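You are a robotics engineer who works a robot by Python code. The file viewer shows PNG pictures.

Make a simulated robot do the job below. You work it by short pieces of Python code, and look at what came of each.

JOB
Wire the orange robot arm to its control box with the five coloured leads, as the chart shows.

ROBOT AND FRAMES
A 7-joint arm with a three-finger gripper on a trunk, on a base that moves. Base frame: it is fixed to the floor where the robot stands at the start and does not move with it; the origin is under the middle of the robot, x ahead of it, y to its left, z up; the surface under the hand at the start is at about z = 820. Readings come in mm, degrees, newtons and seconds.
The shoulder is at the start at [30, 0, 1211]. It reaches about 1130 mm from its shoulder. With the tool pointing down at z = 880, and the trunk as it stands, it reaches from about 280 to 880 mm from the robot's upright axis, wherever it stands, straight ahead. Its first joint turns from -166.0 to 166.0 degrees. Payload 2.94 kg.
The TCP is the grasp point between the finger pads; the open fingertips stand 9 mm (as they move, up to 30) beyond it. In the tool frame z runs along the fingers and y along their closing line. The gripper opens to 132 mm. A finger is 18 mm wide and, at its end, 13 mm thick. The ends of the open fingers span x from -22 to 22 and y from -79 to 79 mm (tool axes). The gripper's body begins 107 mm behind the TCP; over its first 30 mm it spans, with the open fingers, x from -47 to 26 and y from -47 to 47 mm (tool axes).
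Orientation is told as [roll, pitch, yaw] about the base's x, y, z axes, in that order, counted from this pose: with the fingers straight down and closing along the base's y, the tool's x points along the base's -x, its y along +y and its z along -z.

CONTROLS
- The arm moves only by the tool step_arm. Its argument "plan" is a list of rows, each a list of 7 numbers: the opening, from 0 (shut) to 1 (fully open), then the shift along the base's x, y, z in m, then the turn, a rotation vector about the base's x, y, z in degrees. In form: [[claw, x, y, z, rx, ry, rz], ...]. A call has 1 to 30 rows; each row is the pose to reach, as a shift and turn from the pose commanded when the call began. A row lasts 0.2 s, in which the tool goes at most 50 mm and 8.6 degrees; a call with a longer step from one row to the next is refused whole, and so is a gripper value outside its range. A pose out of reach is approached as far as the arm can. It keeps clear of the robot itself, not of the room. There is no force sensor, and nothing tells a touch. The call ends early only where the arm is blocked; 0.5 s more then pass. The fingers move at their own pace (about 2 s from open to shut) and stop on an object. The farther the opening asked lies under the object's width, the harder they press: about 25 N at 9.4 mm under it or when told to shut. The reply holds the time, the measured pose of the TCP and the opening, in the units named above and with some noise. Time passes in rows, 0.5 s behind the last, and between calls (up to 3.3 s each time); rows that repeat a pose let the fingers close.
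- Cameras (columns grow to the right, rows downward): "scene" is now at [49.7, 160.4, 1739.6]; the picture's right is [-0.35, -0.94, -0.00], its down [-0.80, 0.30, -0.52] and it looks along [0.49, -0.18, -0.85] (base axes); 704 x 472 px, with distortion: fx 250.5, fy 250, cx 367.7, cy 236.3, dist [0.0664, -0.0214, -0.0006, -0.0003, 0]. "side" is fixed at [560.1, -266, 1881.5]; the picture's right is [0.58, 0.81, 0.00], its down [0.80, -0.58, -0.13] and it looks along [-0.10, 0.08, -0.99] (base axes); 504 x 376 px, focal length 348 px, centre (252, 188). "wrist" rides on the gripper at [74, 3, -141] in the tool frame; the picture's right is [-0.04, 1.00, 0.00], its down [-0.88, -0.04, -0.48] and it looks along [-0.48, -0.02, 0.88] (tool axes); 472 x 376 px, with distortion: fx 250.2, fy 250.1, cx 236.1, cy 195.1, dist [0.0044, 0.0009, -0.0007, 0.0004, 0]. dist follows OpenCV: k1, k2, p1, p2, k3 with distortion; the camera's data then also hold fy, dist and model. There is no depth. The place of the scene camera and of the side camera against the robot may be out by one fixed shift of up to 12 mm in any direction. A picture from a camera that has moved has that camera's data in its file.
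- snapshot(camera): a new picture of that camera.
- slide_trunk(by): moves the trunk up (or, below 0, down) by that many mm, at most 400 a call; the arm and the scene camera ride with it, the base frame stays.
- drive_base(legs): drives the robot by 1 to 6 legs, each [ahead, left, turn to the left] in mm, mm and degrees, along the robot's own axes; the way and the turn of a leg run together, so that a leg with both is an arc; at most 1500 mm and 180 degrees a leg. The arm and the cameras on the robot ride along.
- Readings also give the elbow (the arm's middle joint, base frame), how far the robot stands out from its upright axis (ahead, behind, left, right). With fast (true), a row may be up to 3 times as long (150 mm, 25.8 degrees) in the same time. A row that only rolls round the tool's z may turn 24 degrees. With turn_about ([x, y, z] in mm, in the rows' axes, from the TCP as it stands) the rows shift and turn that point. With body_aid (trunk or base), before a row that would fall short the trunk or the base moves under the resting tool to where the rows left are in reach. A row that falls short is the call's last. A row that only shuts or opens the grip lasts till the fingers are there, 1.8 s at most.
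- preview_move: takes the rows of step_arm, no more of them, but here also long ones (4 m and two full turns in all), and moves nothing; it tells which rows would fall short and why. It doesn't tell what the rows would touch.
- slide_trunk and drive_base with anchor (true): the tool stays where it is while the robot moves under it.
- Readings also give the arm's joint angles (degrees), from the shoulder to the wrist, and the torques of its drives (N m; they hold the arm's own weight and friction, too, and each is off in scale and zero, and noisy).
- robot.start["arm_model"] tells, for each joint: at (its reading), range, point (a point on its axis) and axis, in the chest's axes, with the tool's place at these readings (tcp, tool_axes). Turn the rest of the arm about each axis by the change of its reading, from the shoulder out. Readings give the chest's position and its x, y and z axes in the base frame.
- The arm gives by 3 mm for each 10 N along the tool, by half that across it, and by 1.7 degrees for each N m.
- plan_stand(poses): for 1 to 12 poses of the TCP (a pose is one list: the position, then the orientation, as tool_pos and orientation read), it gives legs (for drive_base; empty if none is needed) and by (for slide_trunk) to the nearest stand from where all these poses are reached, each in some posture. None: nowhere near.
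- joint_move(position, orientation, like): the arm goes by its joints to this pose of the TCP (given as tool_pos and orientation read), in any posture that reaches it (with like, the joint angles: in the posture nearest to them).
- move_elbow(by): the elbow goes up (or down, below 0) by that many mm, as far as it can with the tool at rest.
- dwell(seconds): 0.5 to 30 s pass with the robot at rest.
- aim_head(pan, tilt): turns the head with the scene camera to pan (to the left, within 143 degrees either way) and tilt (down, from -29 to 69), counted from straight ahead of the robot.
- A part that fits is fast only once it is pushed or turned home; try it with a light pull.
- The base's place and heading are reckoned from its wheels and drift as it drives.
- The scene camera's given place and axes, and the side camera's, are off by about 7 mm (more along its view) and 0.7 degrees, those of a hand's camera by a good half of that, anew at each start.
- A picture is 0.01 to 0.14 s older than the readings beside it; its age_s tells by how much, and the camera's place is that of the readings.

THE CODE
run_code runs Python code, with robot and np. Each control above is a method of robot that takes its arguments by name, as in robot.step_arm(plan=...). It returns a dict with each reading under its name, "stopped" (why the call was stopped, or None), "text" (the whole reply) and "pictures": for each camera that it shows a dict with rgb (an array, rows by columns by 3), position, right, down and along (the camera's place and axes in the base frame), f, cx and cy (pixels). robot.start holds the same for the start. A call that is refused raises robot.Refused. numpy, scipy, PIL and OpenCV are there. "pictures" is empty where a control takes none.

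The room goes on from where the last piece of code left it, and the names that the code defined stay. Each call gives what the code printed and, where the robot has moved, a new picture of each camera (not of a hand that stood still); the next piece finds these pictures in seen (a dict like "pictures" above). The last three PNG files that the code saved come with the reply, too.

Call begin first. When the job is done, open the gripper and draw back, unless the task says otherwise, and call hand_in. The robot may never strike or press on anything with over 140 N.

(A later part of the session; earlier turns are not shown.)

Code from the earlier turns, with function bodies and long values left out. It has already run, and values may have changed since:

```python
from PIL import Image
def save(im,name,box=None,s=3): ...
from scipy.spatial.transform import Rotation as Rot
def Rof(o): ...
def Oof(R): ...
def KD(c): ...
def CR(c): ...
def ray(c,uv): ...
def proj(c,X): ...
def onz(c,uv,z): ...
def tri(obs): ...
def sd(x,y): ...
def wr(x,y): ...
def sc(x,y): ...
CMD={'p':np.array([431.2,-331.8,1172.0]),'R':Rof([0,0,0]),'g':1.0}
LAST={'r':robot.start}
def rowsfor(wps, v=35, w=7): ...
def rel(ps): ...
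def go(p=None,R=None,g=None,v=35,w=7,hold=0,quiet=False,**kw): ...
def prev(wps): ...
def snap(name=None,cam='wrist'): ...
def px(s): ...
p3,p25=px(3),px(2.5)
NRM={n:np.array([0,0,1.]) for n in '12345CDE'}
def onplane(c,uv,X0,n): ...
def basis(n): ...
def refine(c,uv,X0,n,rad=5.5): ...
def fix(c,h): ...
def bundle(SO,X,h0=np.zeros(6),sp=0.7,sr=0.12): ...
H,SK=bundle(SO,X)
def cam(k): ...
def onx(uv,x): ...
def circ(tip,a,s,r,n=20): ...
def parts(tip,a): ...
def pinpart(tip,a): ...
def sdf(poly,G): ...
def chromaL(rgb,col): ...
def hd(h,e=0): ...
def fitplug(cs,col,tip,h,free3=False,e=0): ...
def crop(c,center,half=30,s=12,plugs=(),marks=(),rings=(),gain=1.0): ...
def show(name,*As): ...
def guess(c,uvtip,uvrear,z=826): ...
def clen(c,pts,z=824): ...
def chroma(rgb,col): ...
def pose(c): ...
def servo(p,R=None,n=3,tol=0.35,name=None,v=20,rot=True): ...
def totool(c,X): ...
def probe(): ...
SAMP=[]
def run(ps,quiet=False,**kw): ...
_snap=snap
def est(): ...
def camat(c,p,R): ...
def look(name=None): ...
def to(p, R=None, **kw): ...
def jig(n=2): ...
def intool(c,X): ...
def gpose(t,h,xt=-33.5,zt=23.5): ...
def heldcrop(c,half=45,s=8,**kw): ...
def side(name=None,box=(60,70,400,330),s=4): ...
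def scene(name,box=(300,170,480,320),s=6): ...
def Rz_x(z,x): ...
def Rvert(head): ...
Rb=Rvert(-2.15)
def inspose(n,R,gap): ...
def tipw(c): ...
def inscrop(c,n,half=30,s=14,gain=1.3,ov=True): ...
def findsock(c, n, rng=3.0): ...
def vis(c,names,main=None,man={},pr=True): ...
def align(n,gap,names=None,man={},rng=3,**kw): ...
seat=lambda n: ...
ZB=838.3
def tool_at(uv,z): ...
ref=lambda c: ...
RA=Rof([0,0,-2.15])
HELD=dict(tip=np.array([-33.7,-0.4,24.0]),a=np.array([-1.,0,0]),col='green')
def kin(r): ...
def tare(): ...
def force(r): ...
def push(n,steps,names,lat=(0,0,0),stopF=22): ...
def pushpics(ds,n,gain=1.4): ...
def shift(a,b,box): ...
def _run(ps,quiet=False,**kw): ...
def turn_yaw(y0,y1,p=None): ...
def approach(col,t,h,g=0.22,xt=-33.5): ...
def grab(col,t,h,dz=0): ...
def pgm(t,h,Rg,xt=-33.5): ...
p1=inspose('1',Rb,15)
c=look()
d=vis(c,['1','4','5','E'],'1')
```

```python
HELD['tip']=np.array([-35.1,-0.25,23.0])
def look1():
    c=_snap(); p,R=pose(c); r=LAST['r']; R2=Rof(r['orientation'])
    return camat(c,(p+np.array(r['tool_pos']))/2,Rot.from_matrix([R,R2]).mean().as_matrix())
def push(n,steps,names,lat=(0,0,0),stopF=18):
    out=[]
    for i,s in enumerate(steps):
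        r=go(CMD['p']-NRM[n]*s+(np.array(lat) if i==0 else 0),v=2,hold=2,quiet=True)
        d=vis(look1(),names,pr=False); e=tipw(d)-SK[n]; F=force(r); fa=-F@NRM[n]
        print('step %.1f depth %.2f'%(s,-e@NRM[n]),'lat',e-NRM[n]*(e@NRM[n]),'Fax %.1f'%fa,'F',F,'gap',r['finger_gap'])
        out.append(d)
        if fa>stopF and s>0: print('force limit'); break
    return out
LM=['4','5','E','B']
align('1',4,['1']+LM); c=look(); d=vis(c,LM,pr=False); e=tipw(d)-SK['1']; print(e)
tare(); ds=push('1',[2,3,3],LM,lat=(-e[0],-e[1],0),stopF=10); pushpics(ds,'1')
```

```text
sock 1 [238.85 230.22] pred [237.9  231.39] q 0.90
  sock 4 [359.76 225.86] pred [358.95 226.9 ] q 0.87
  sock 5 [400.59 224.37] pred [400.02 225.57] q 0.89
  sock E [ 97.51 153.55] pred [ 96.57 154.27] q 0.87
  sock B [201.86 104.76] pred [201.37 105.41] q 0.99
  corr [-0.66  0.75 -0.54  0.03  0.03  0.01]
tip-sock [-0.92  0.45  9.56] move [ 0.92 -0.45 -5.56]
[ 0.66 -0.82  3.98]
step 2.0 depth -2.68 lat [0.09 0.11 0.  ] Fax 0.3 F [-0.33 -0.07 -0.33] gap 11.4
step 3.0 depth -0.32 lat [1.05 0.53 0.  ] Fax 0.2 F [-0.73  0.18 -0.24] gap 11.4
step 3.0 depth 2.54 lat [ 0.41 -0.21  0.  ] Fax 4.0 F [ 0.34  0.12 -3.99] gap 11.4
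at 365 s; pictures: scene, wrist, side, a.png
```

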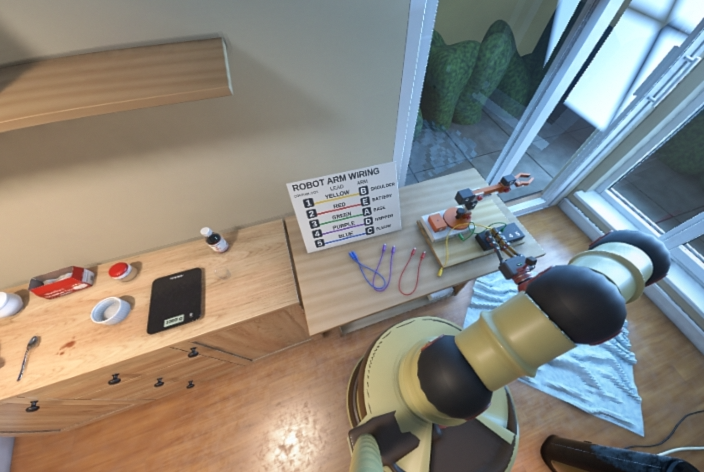

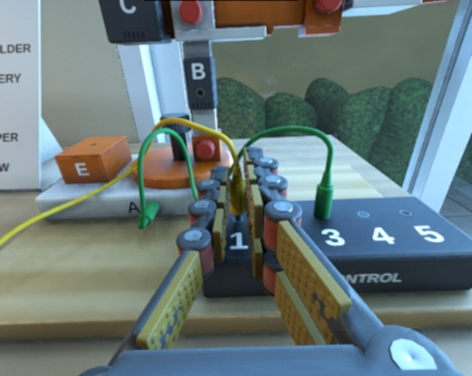

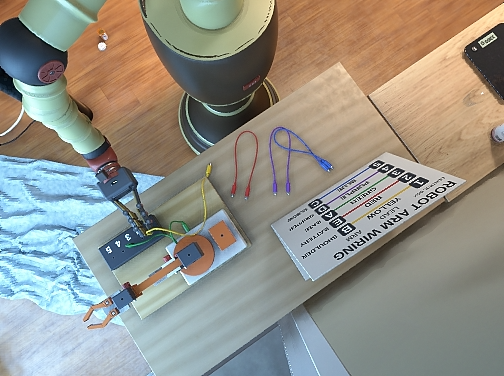

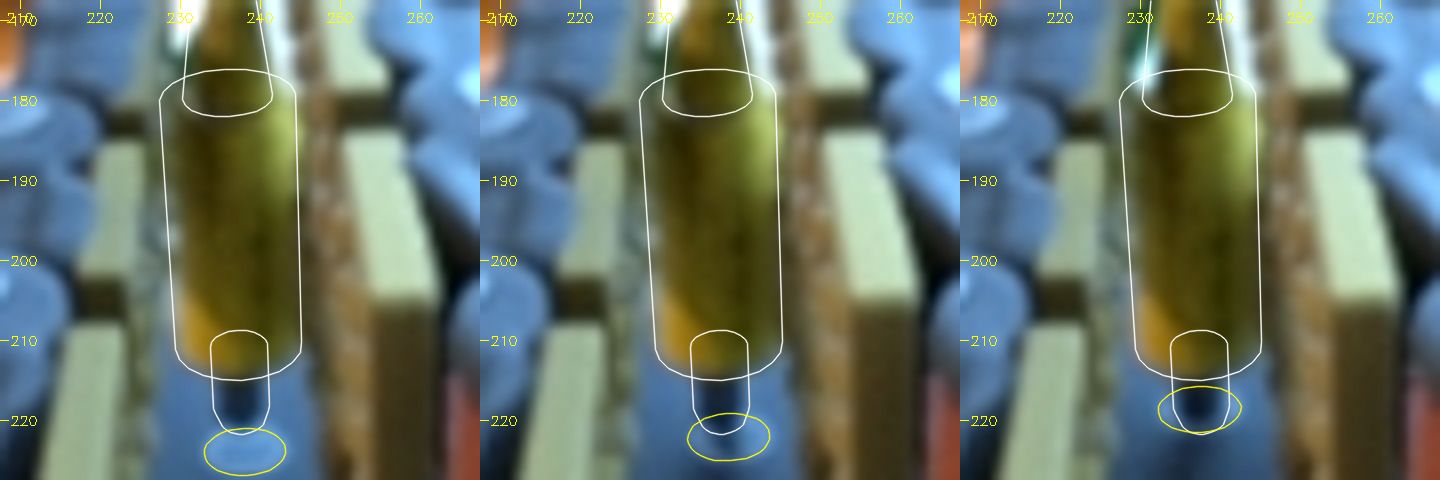

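```python
ds=push('1',[3,2.5,2,1.5,1.5,1.2,1.2],LM,stopF=17); ds2=push('1',[-5,-1.5,-1.2],LM); pushpics(ds[-1:]+ds2[-1:],'1')
```

```text
step 3.0 depth 4.10 lat [ 0.53 -0.25  0.  ] Fax 6.7 F [ 0.62 -0.74 -6.65] gap 11.4
step 2.5 depth 6.50 lat [ 0.42 -0.02  0.  ] Fax 8.2 F [-0.07 -1.26 -8.22] gap 11.4
step 2.0 depth 9.52 lat [ 0.61 -0.19  0.  ] Fax 8.4 F [ 0.95 -1.54 -8.44] gap 11.4
step 1.5 depth 9.54 lat [ 0.62 -0.2   0.  ] Fax 8.9 F [ 0.97 -1.53 -8.86] gap 11.4
step 1.5 depth 9.50 lat [ 0.51 -0.15  0.  ] Fax 13.9 F [  0.21  -2.25 -13.87] gap 11.4
step 1.2 depth 9.50 lat [ 0.47 -0.19  0.  ] Fax 13.8 F [  0.21  -2.77 -13.8 ] gap 11.4
step 1.2 depth 9.59 lat [ 0.6  -0.31  0.  ] Fax 19.1 F [  0.2   -3.62 -19.14] gap 11.4
force limit
step -5.0 depth 9.60 lat [ 0.54 -0.25  0.  ] Fax 9.3 F [-0.61 -1.84 -9.26] gap 11.4
step -1.5 depth 9.52 lat [ 0.51 -0.16  0.  ] Fax 3.8 F [-0.71 -2.03 -3.82] gap 11.4
step -1.2 depth 9.31 lat [ 0.23 -0.01  0.  ] Fax 0.6 F [-1.56 -2.61 -0.59] gap 11.4
at 373 s; pictures: scene, wrist, side, a.png
```

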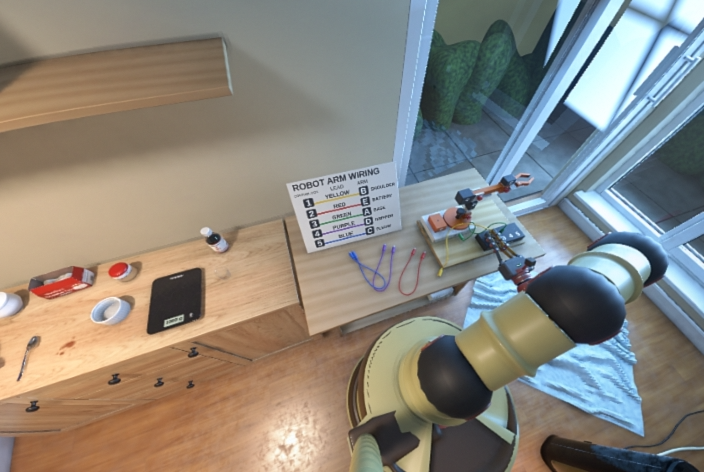

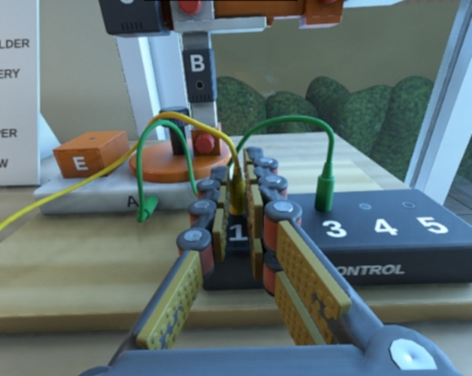

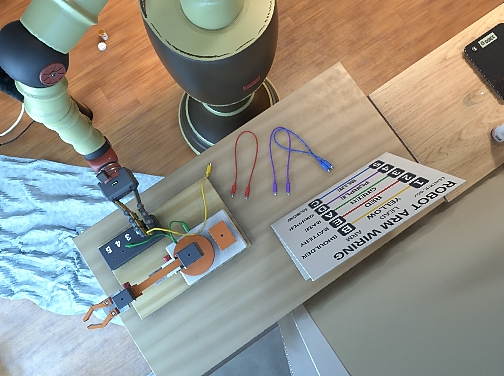

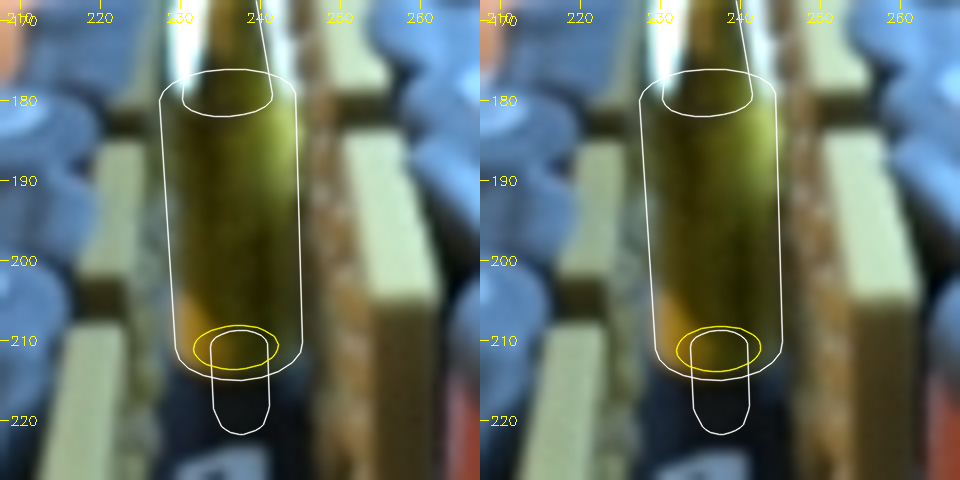

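```python
ds=push('1',[-1.0,2.5,-1.2],LM)
def letgo(n,back,names,g=0.16):
    go(g=g,hold=2,quiet=True); SAMP.clear(); go(CMD['p']+NRM[n]*1.5,quiet=True); go(CMD['p']-CMD['R'][:,2]*back,v=8,hold=2,quiet=True)
    d=vis(look1(),names,pr=False); show('a.png',crop(d,proj(d,SK[n]+NRM[n]*12),half=31,s=10,plugs=[seat(n)],gain=1.2)); return d
d=letgo('1',35,LM); side('b.png',(100,120,300,280),5)
```

```text
step -1.0 depth 9.35 lat [0.08 0.   0.  ] Fax -4.0 F [-1.21 -2.12  3.99] gap 11.4
step 2.5 depth 9.47 lat [ 0.37 -0.14  0.  ] Fax 0.8 F [-0.52 -3.51 -0.75] gap 11.4
step -1.2 depth 9.32 lat [ 0.18 -0.03  0.  ] Fax -5.0 F [-1.92  0.65  4.97] gap 11.4
at 378 s; pictures: scene, wrist, side, a.png, b.png
```

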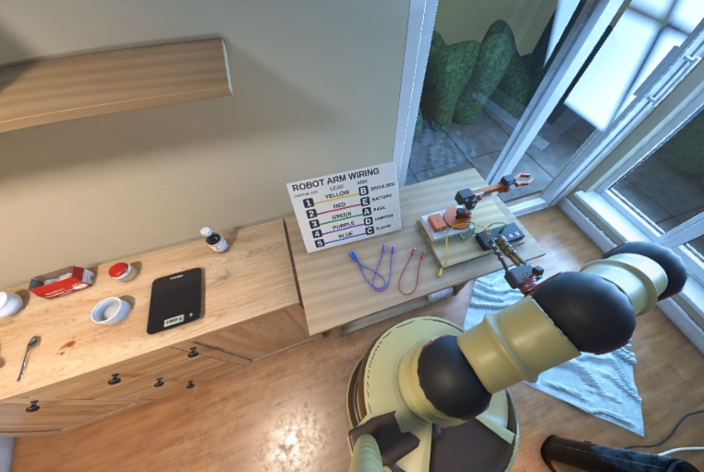

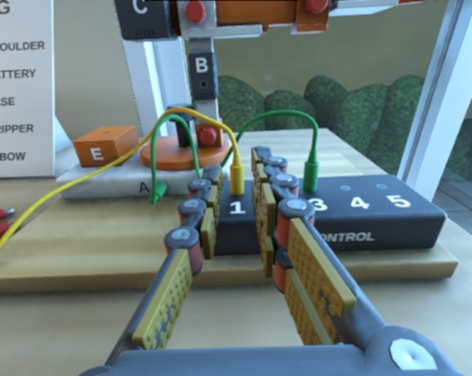

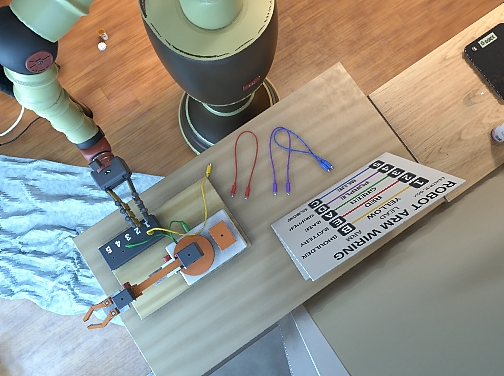

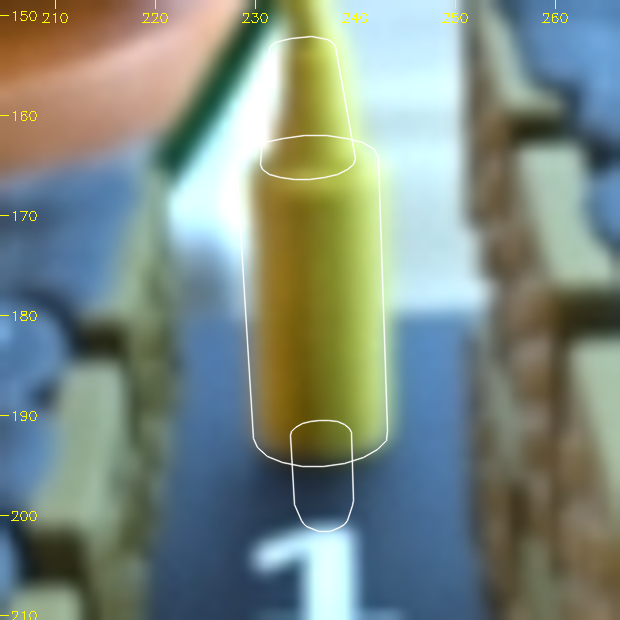

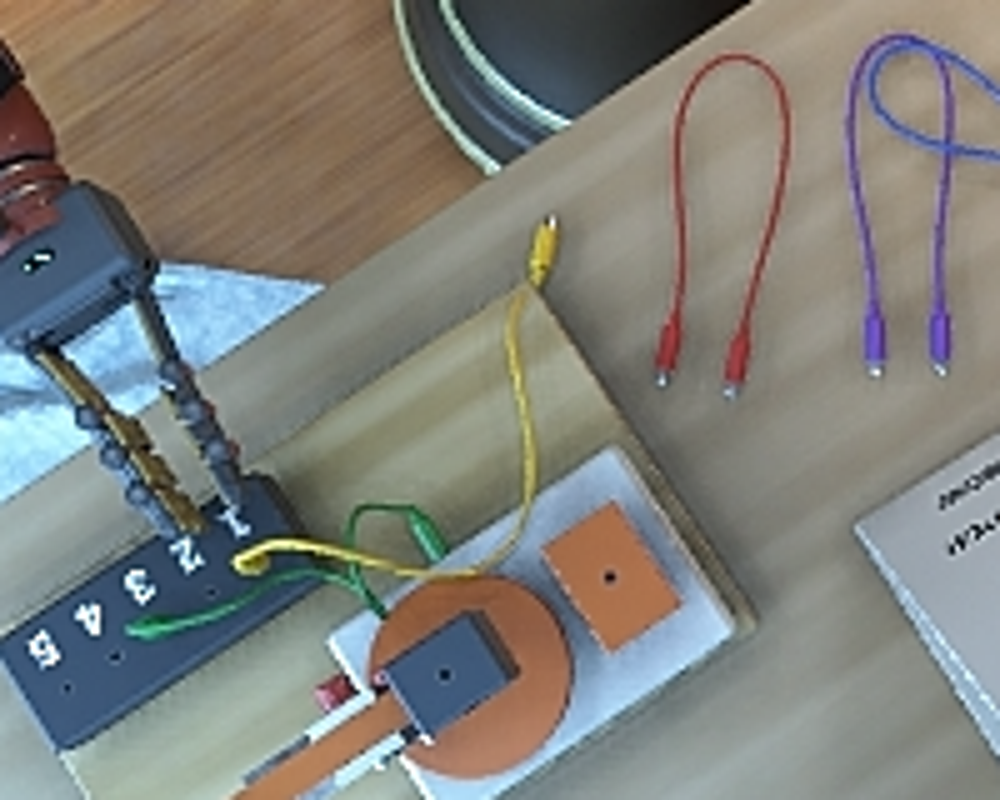

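```python
go([320,-480,1030],v=25,quiet=True); go([360,-330,1050],[0,0,-60],v=25,quiet=True); turn_yaw(-60,120,[350,-280,1000]); go([350,-280,910],g=0.3,v=20,hold=2); c=look('y5'); save(c,'a.png',None,3)
```

```text
t 391.5 pos [347.5, -276.4, 911.0] gap 40.3 err [-2.5  3.6  1. ] [0.09 0.05 0.  ] J [41.2, 6.9, 46.8, 105.3, 0.2, 20.8, -161.4]
at 391 s; pictures: scene, wrist, side, a.png
```

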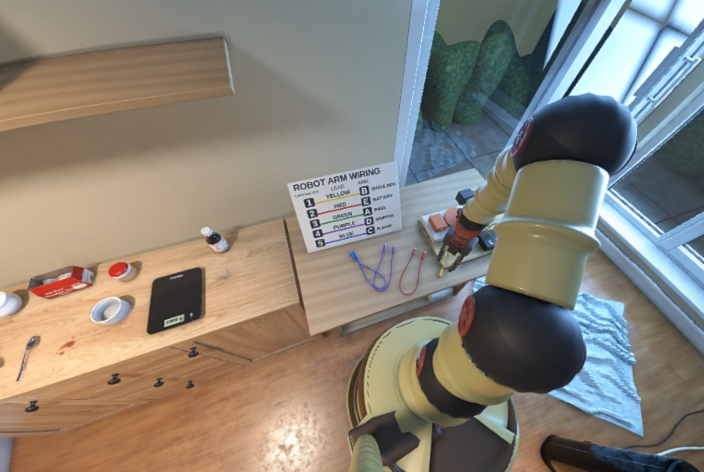

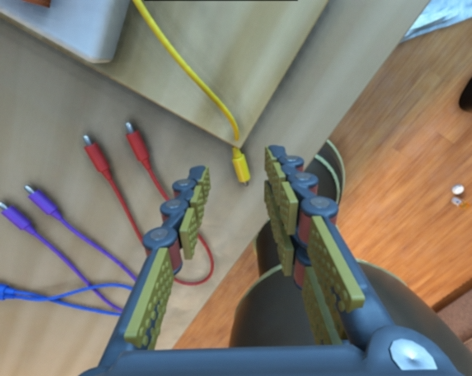

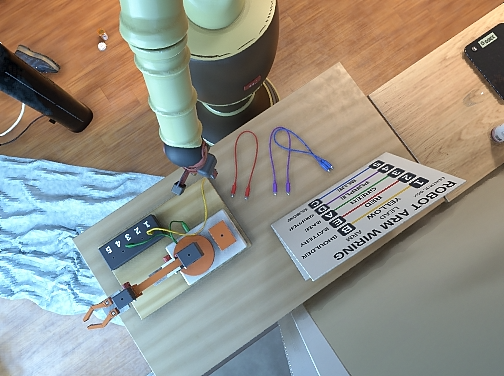

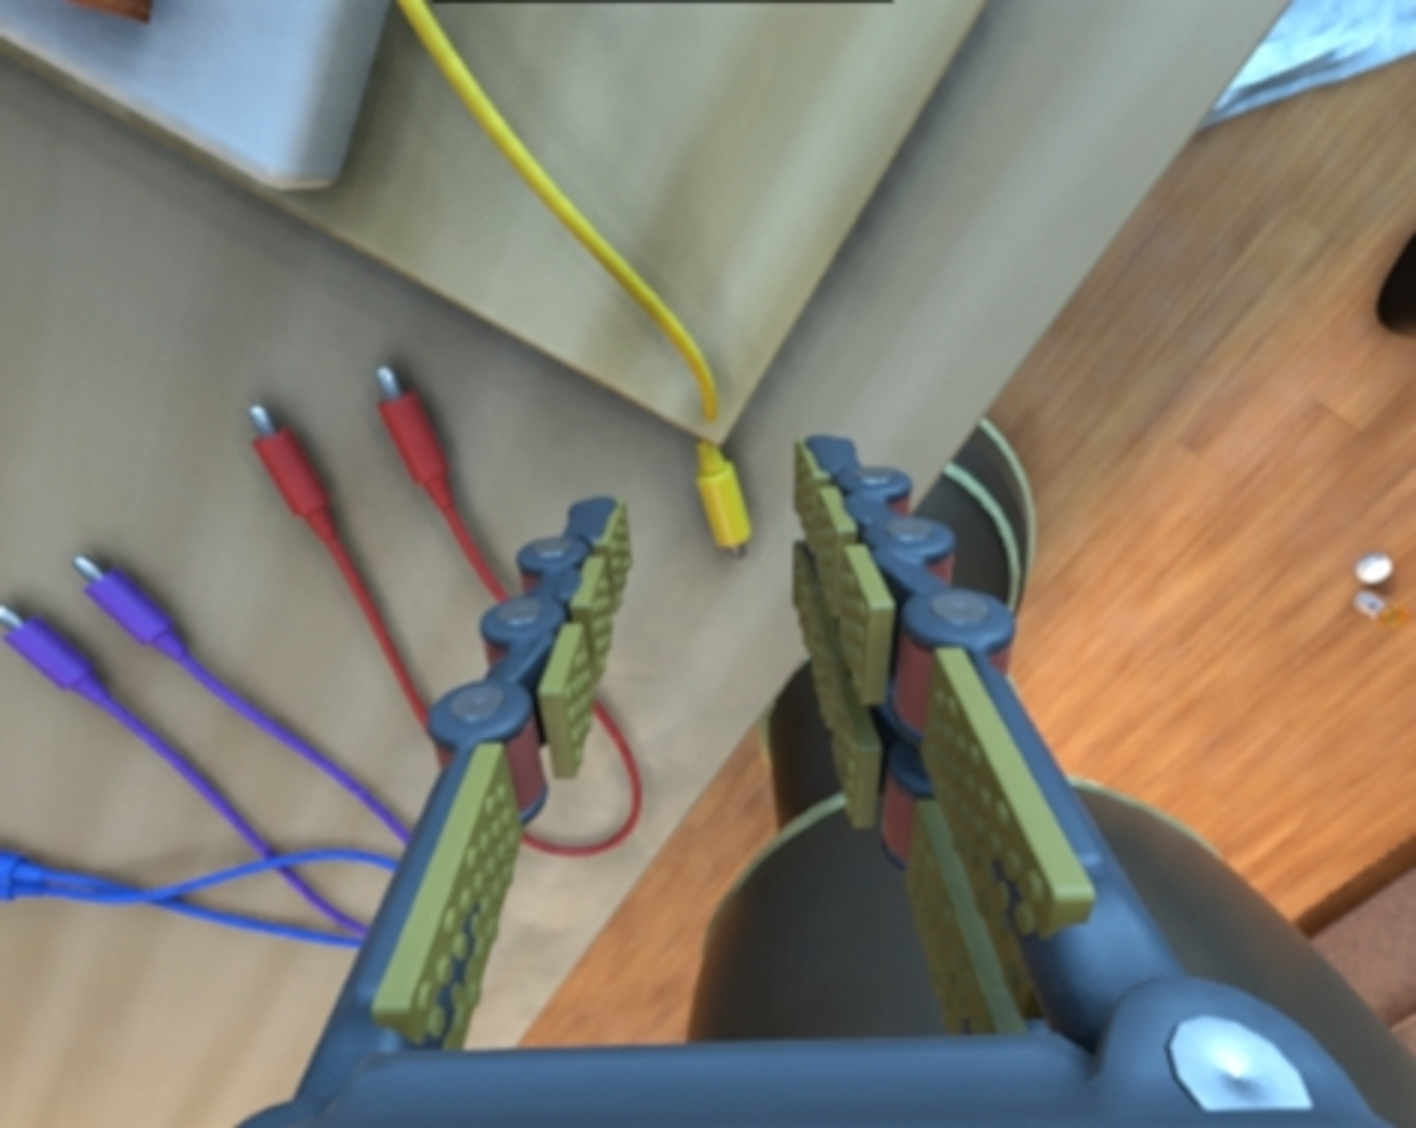

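```python
t,h=guess(c,p3(741,558),p3(716,482)); t,h,_=fitplug([c],'yellow',t,h); c5=c
print('corner',onz(c,p3(721,445),ZB))
turn_yaw(120,40,[345,-250,900]); go(g=0.6,hold=3,quiet=True); c6=look('y6'); t3,h3,e3=fitplug([c5,c6],'yellow',t,h,True)
show('a.png',*[crop(k,proj(k,t3-25*hd(h3)),half=36,s=10,plugs=[(t3,hd(h3,e3))]) for k in (c5,c6)])
```

```text
fit yellow [ 320.87 -247.56  826.  ] head 131.7  rms 0.38
corner [ 347.69 -284.28  838.3 ]
fit yellow [ 322.6  -248.76  819.66] head 130.1 elev -22.9 rms 0.27
at 396 s; pictures: scene, wrist, side, a.png
```

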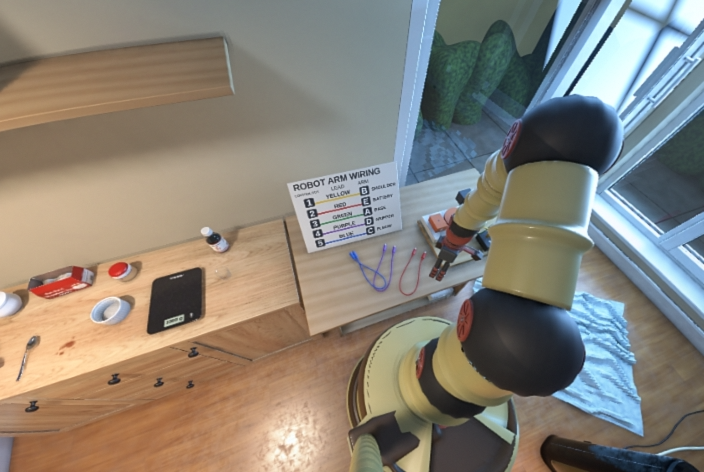

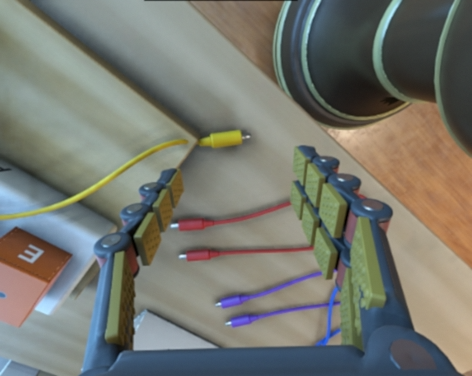

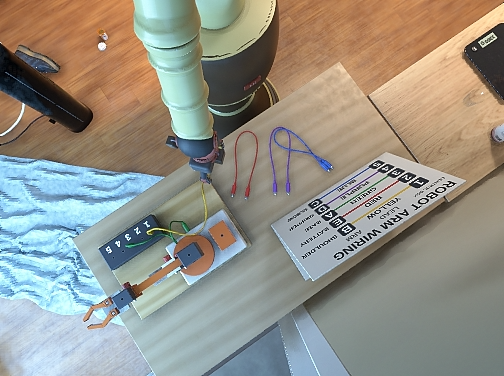

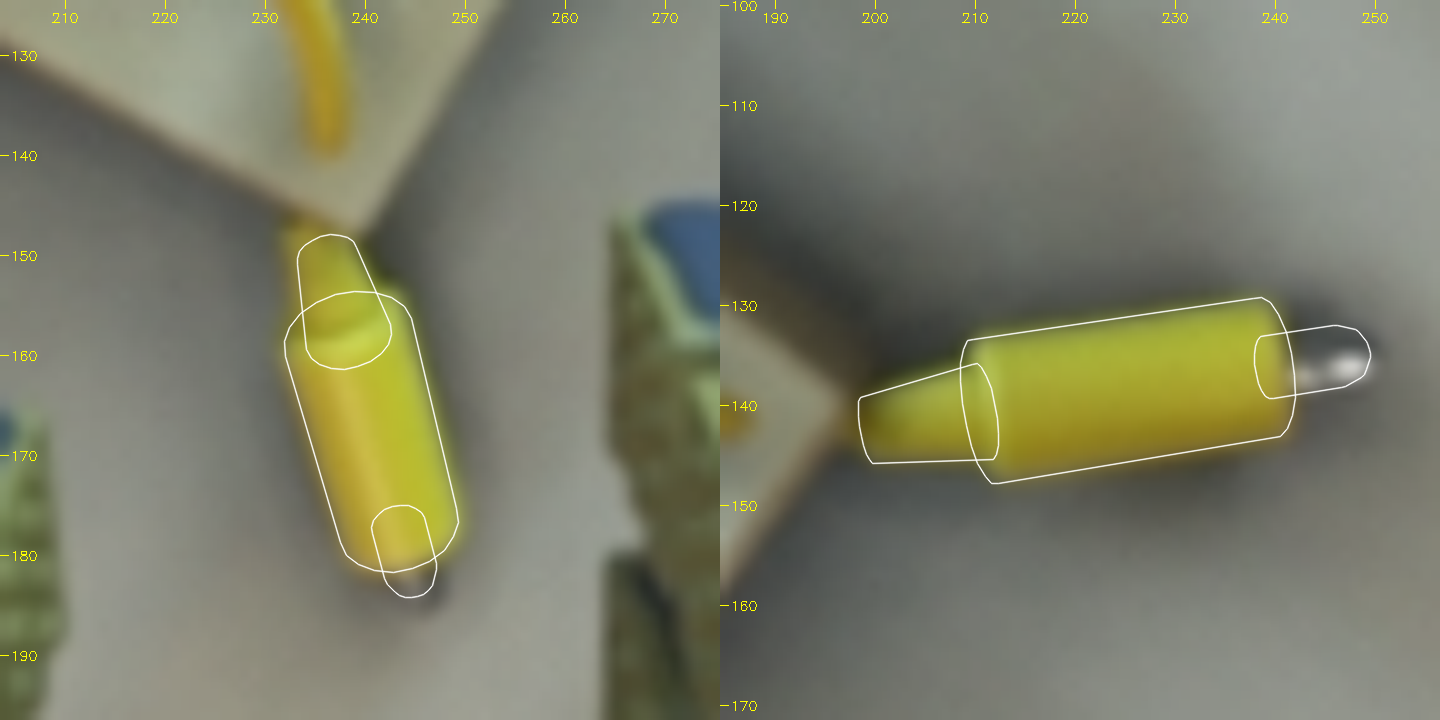

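```python
t,h,_=fitplug([c5,c6],'yellow',[322,-248.5,823.3],130,e=-14)
tb=t-22.5*hd(h,-14); print('body centre',tb)
Rg=Rof([0,0,128]); pg=np.r_[tb[:2],850.]-Rg@np.array([5,0,0])
go(g=0.22,quiet=True); turn_yaw(40,128,pg+[0,0,40]); look(); to(pg+[0,0,12],Rg,v=8); look(); to(pg,Rg,v=4); c1=look()
go(g=0,hold=2); c2=look()
go(CMD['p']+[-3,4,35],v=6,hold=1,quiet=True); c3=look()
show('a.png',*[crop(k,(236,170),half=60,s=4) for k in (c1,c2,c3)])
```

```text
fit yellow [ 321.49 -248.45  823.3 ] head 131.7  rms 0.29
body centre [ 336.02 -264.74  828.74]
t 403.3 pos [333.6, -261.2, 850.2] gap 11.1 err [-1.93  1.86  1.76] [ 0.16  0.12 -0.1 ] J [40.7, 12.3, 51.0, 103.8, 0.1, 12.9, -168.7]
at 405 s; pictures: scene, wrist, side, a.png
```

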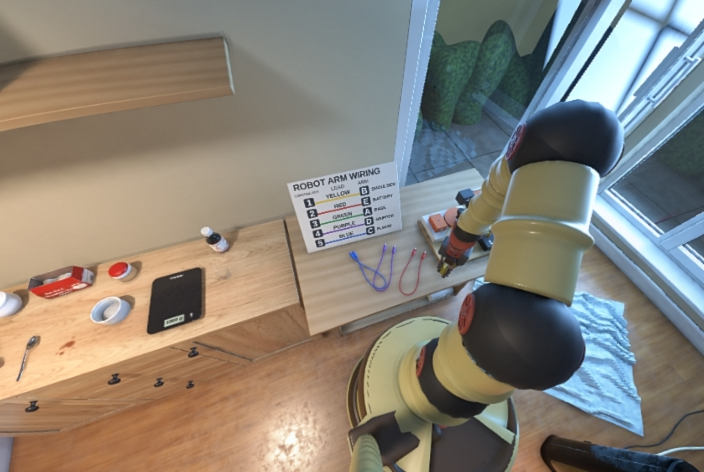

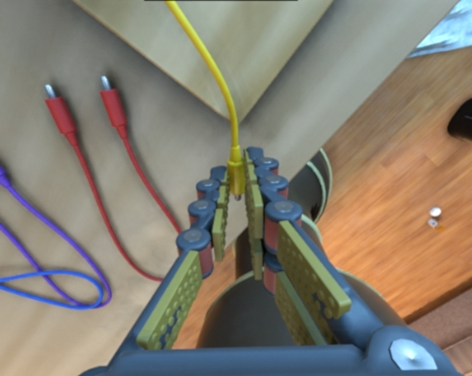

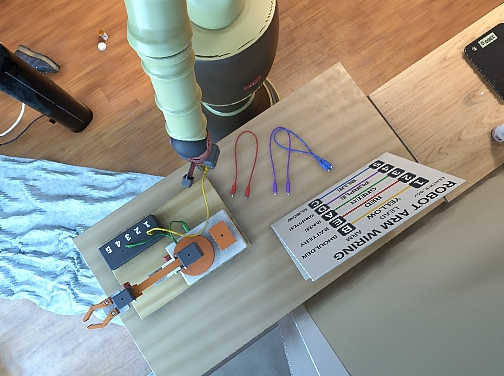

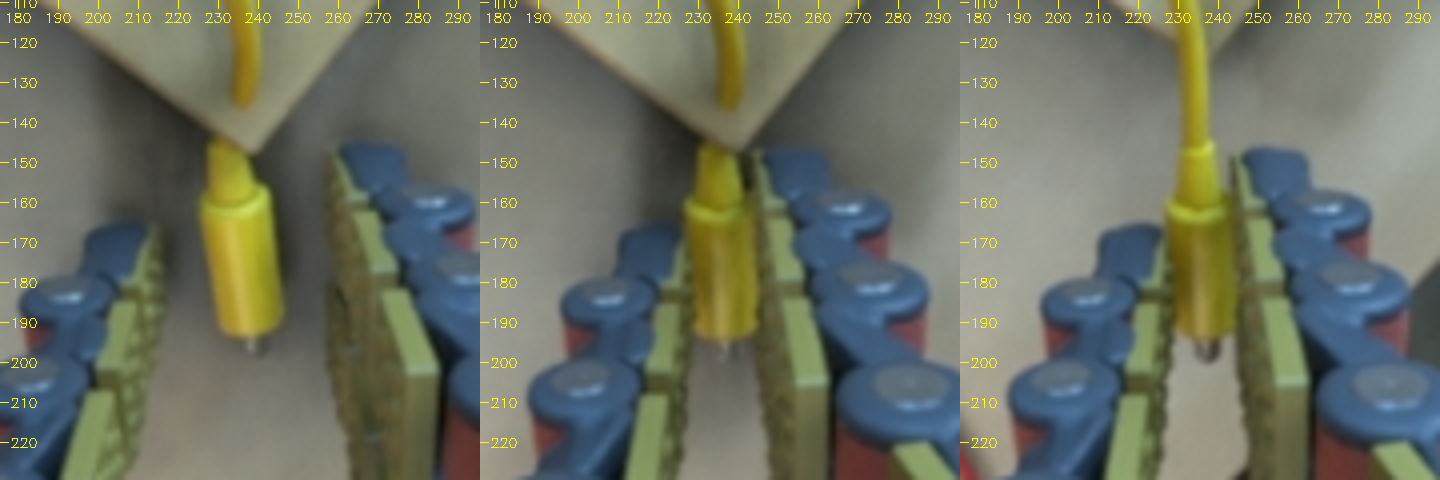

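```python
Rg=Rof([0,0,118]); look(); to([385,-325,885],Rg,v=8); look(); to([385,-325,ZB+30.2],Rg,v=4); c1=look()
go(g=0.11,hold=3); c2=look()
show('a.png',*[crop(k,(236,175),half=55,s=6,plugs=ref(k)) for k in (c1,c2)]); print(c2['P'])
```

```text
t 410.2 pos [384.3, -325.5, 869.2] gap 14.5 err [-2.77  0.91  1.64] [-0.14  0.04  0.1 ] J [42.5, 17.6, 45.7, 95.2, -0.1, 21.3, -160.5]
[ 384.71 -324.79  869.06]
at 410 s; pictures: scene, wrist, side, a.png
```

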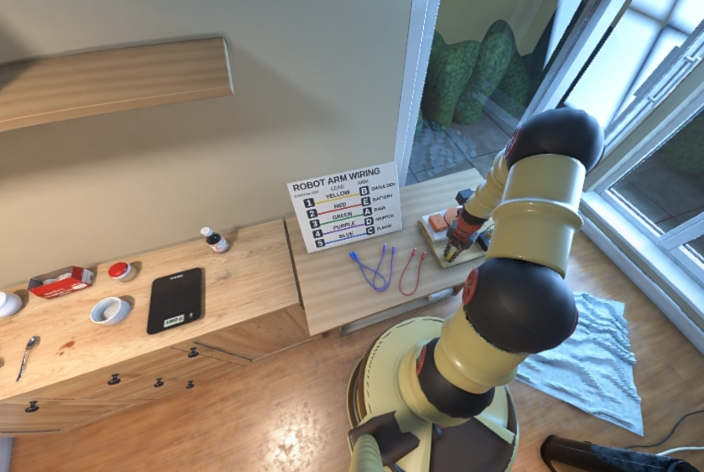

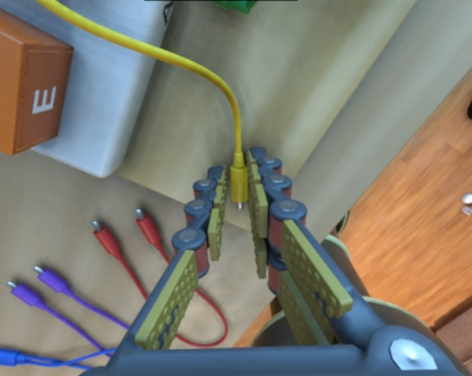

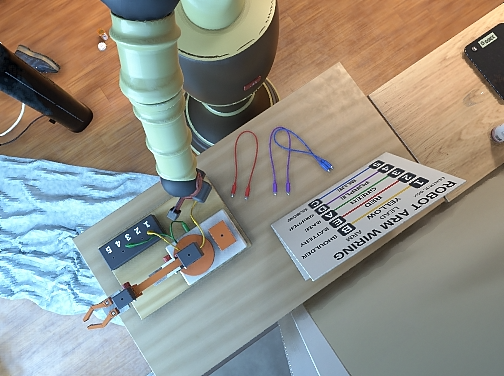

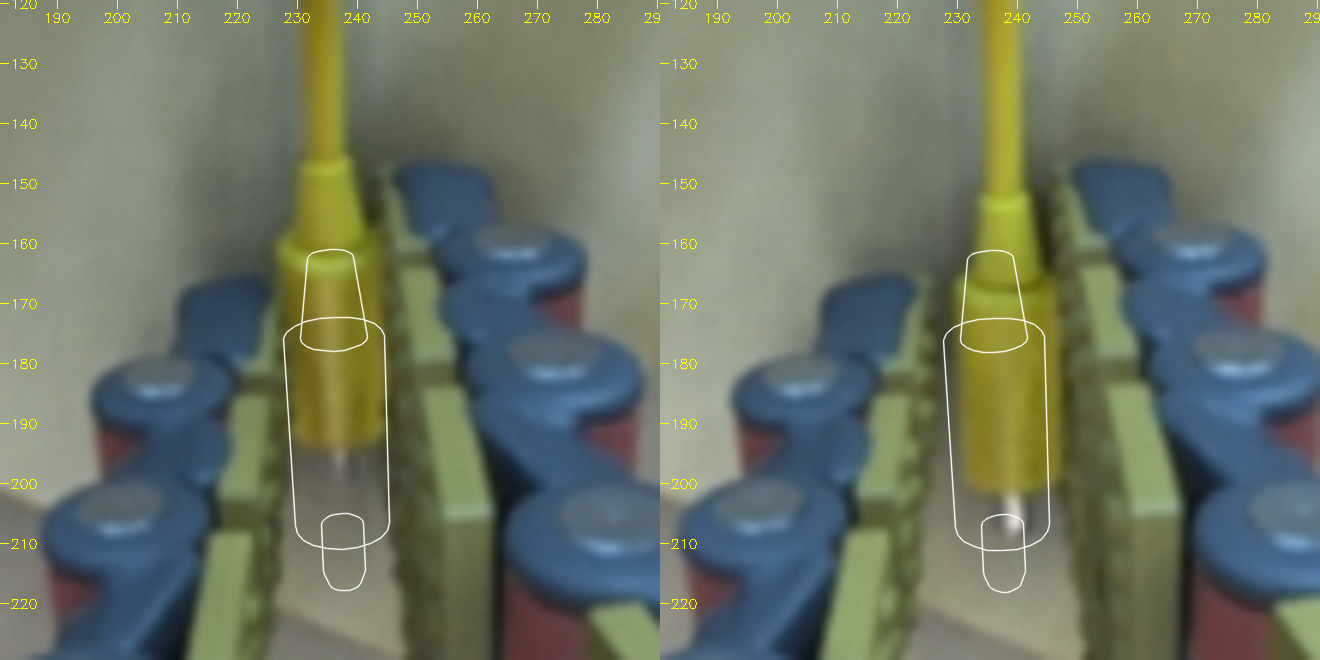

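```python
go(CMD['p']+Rg@np.array([9.8,0.8,1.0]),v=3,hold=2); look(); jig(1); c1=look(); print(c1['P'])
show('a.png',crop(c1,(236,190),half=40,s=10,plugs=ref(c1)))
```

```text
t 411.5 pos [389.1, -331.7, 869.4] gap 14.5 err [-1.87  3.73  2.84] [-0.09 -0.05  0.1 ] J [42.9, 18.5, 45.2, 93.9, 0.0, 22.0, -160.9]
[ 388.67 -332.97  868.42]
at 412 s; pictures: scene, wrist, side, a.png
```

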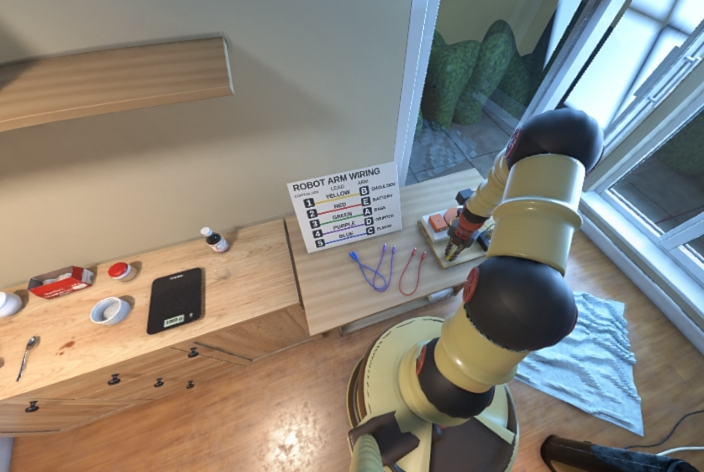

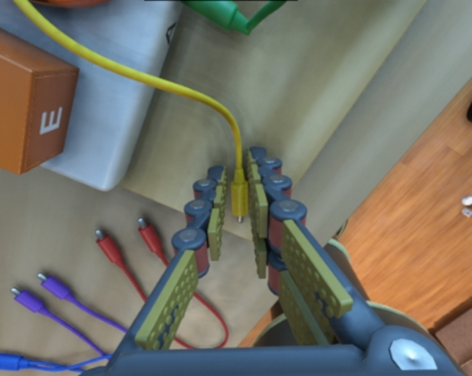

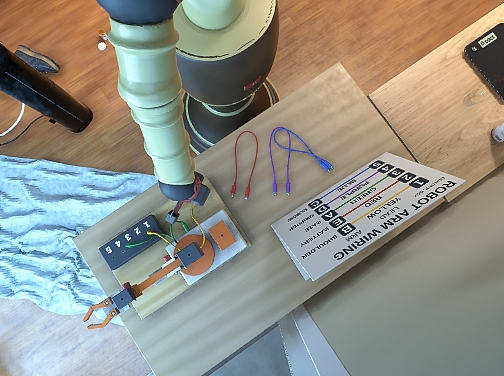

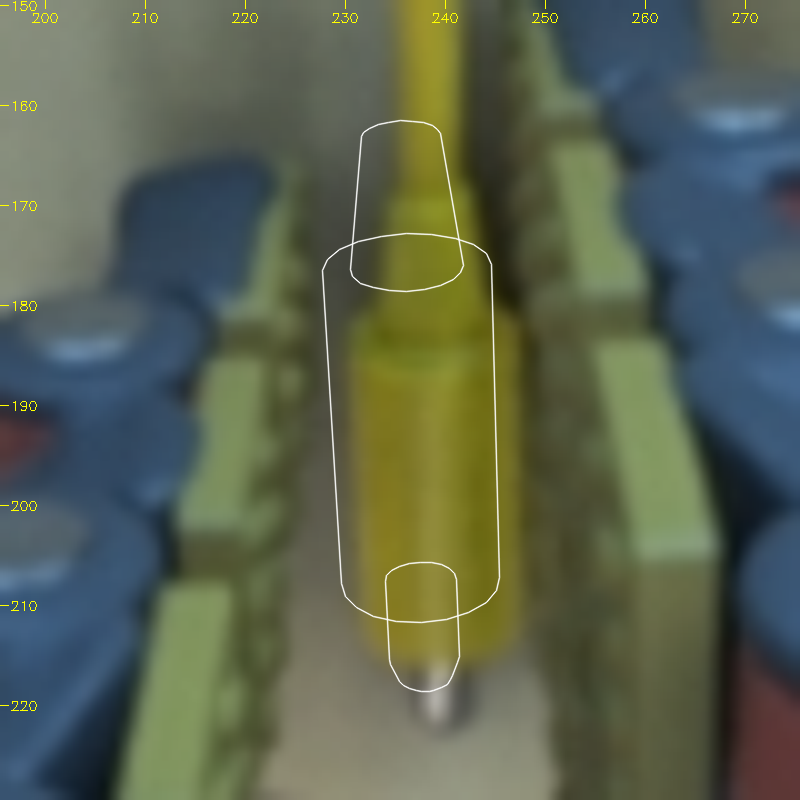

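```python
go(CMD['p']+Rg@np.array([-1.8,0.8,0.3]),v=3,hold=1,quiet=True); look(); go(g=0,hold=2); c1=look(); zt=c1['P'][2]-ZB-6; print(zt)
HELD=dict(tip=np.array([-36,-0.2,zt]),a=np.array([-1.,0,0]),col='yellow')
def Rhor(th): 
    ax=hd(-2.15); return Rot.from_rotvec(-ax*th,degrees=True).as_matrix()@RA
RBs=Rhor(78); print(RBs[:,2]); pB=inspose('B',RBs,20); print(pB)
go([385,-320,930],v=10,quiet=True); turn_yaw(118,-2.15,[420,-300,990]); c2=look()
prev([([440,-330,990],RBs),(pB,RBs),(pB+[30,0,0],RBs)])
show('a.png',heldcrop(c1,half=40,s=9),heldcrop(c2,half=40,s=9)); side('b.png',(100,120,300,280),5)
```

```text
t 413.9 pos [387.9, -332.2, 868.2] gap 11.5 err [-1.52  2.02  1.94] [0.04 0.14 0.2 ] J [42.9, 18.5, 45.3, 94.1, -0.1, 22.1, -160.9]
23.71835990300292
[-0.04 -0.98 -0.21]
[ 449.35 -446.14  958.75]
every row is in reach
at 419 s; pictures: scene, wrist, side, a.png, b.png
```

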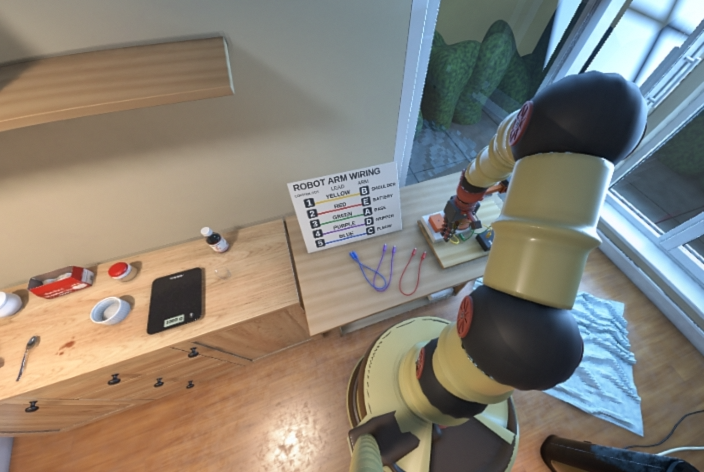

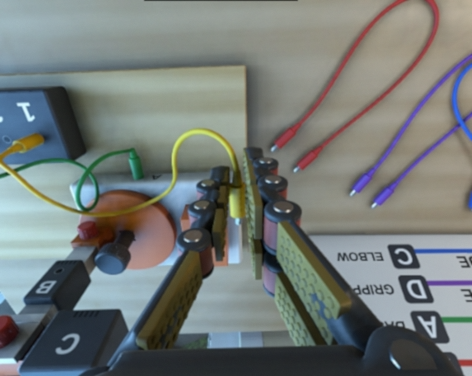

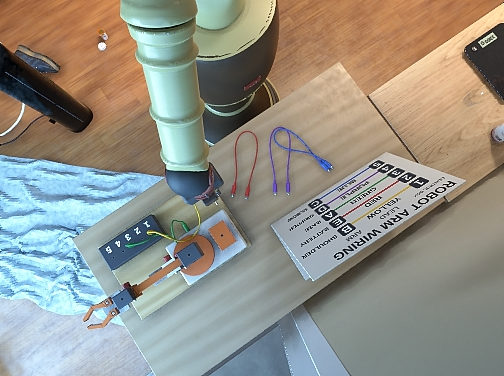

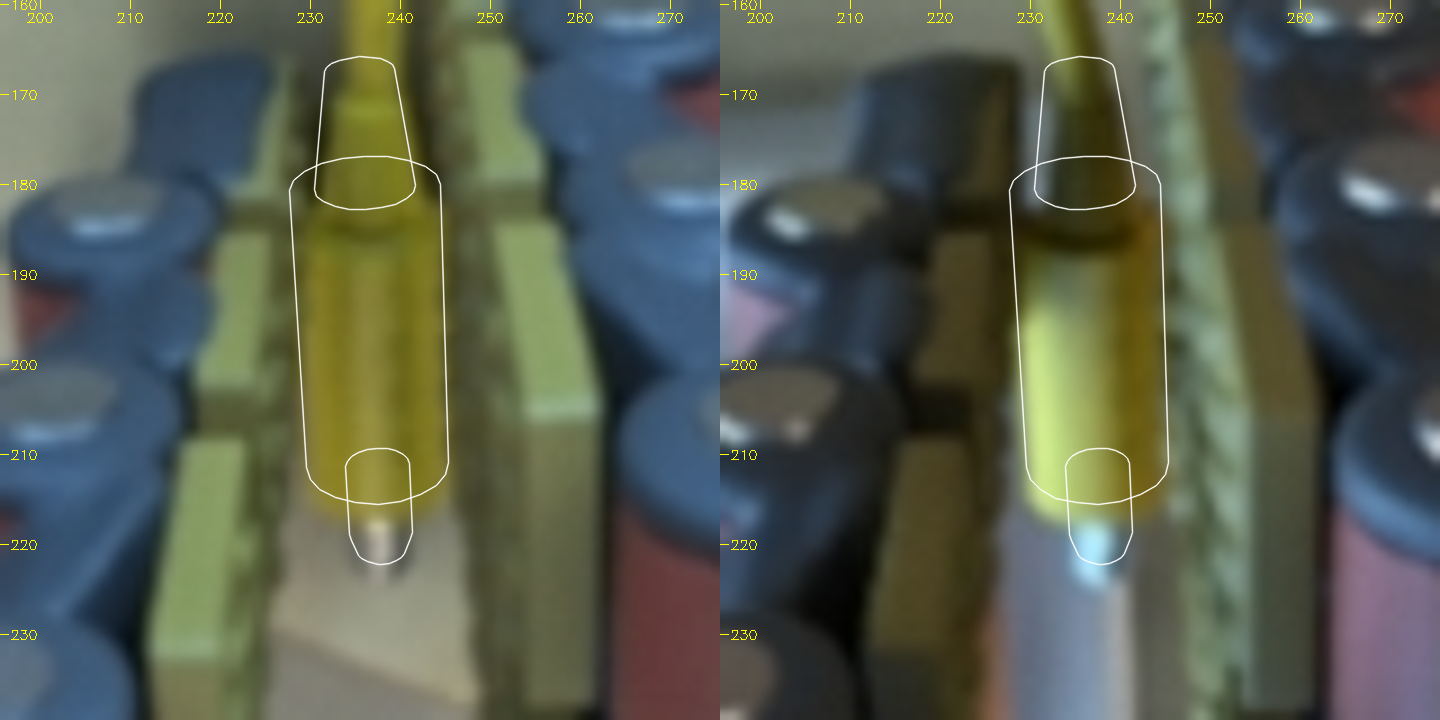

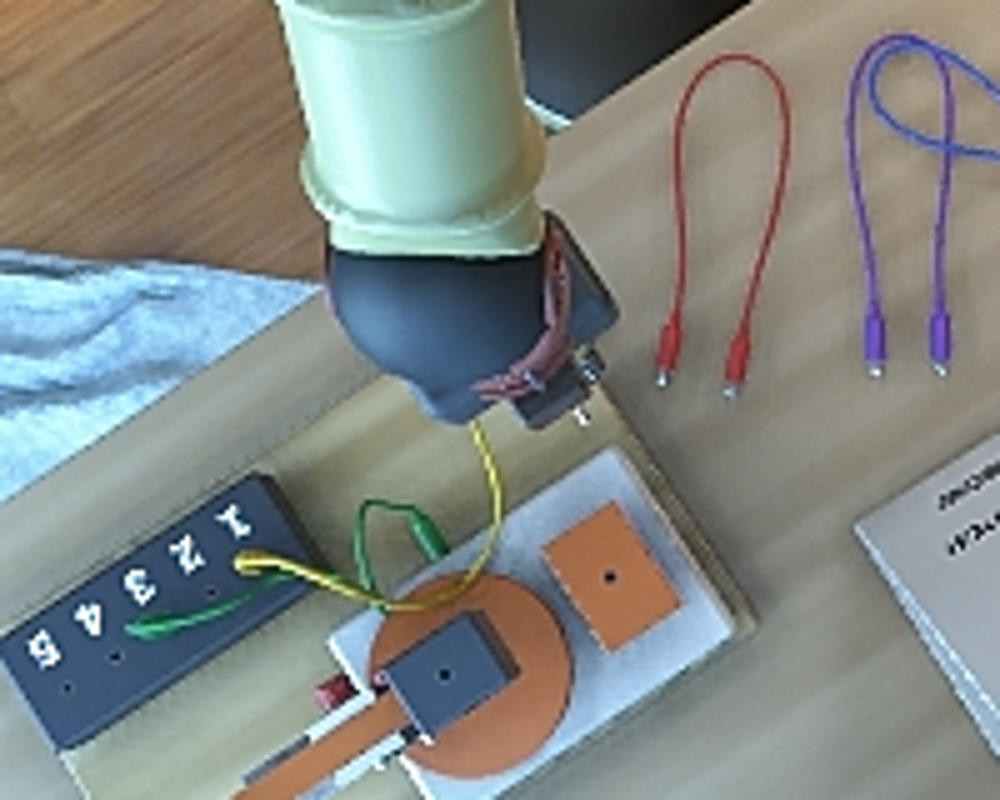

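```python
HELD['tip']=np.array([-38.0,-0.3,23.7]); pB=inspose('B',RBs,20)
go([340,-275,1010],v=12,quiet=True); go([335,-290,1000],RBs,v=12,w=6,quiet=True); c1=look(); side('b.png',(100,120,300,280),4)
go([350,-400,985],v=10,quiet=True); go([410,-440,965],v=8,hold=2); c2=look(); side('c.png',(100,120,300,280),4)
show('a.png',np.array(Image.fromarray(c1['rgb']).resize((708,564))),np.array(Image.fromarray(c2['rgb']).resize((708,564))))
```

```text
t 431.4 pos [407.4, -438.7, 966.3] gap 11.5 err [-2.6  1.3  1.3] [0.21 0.29 0.35] J [24.7, 3.3, 91.7, 63.5, -107.0, 70.5, 69.0]
at 431 s; pictures: scene, wrist, side, b.png, c.png, a.png
```

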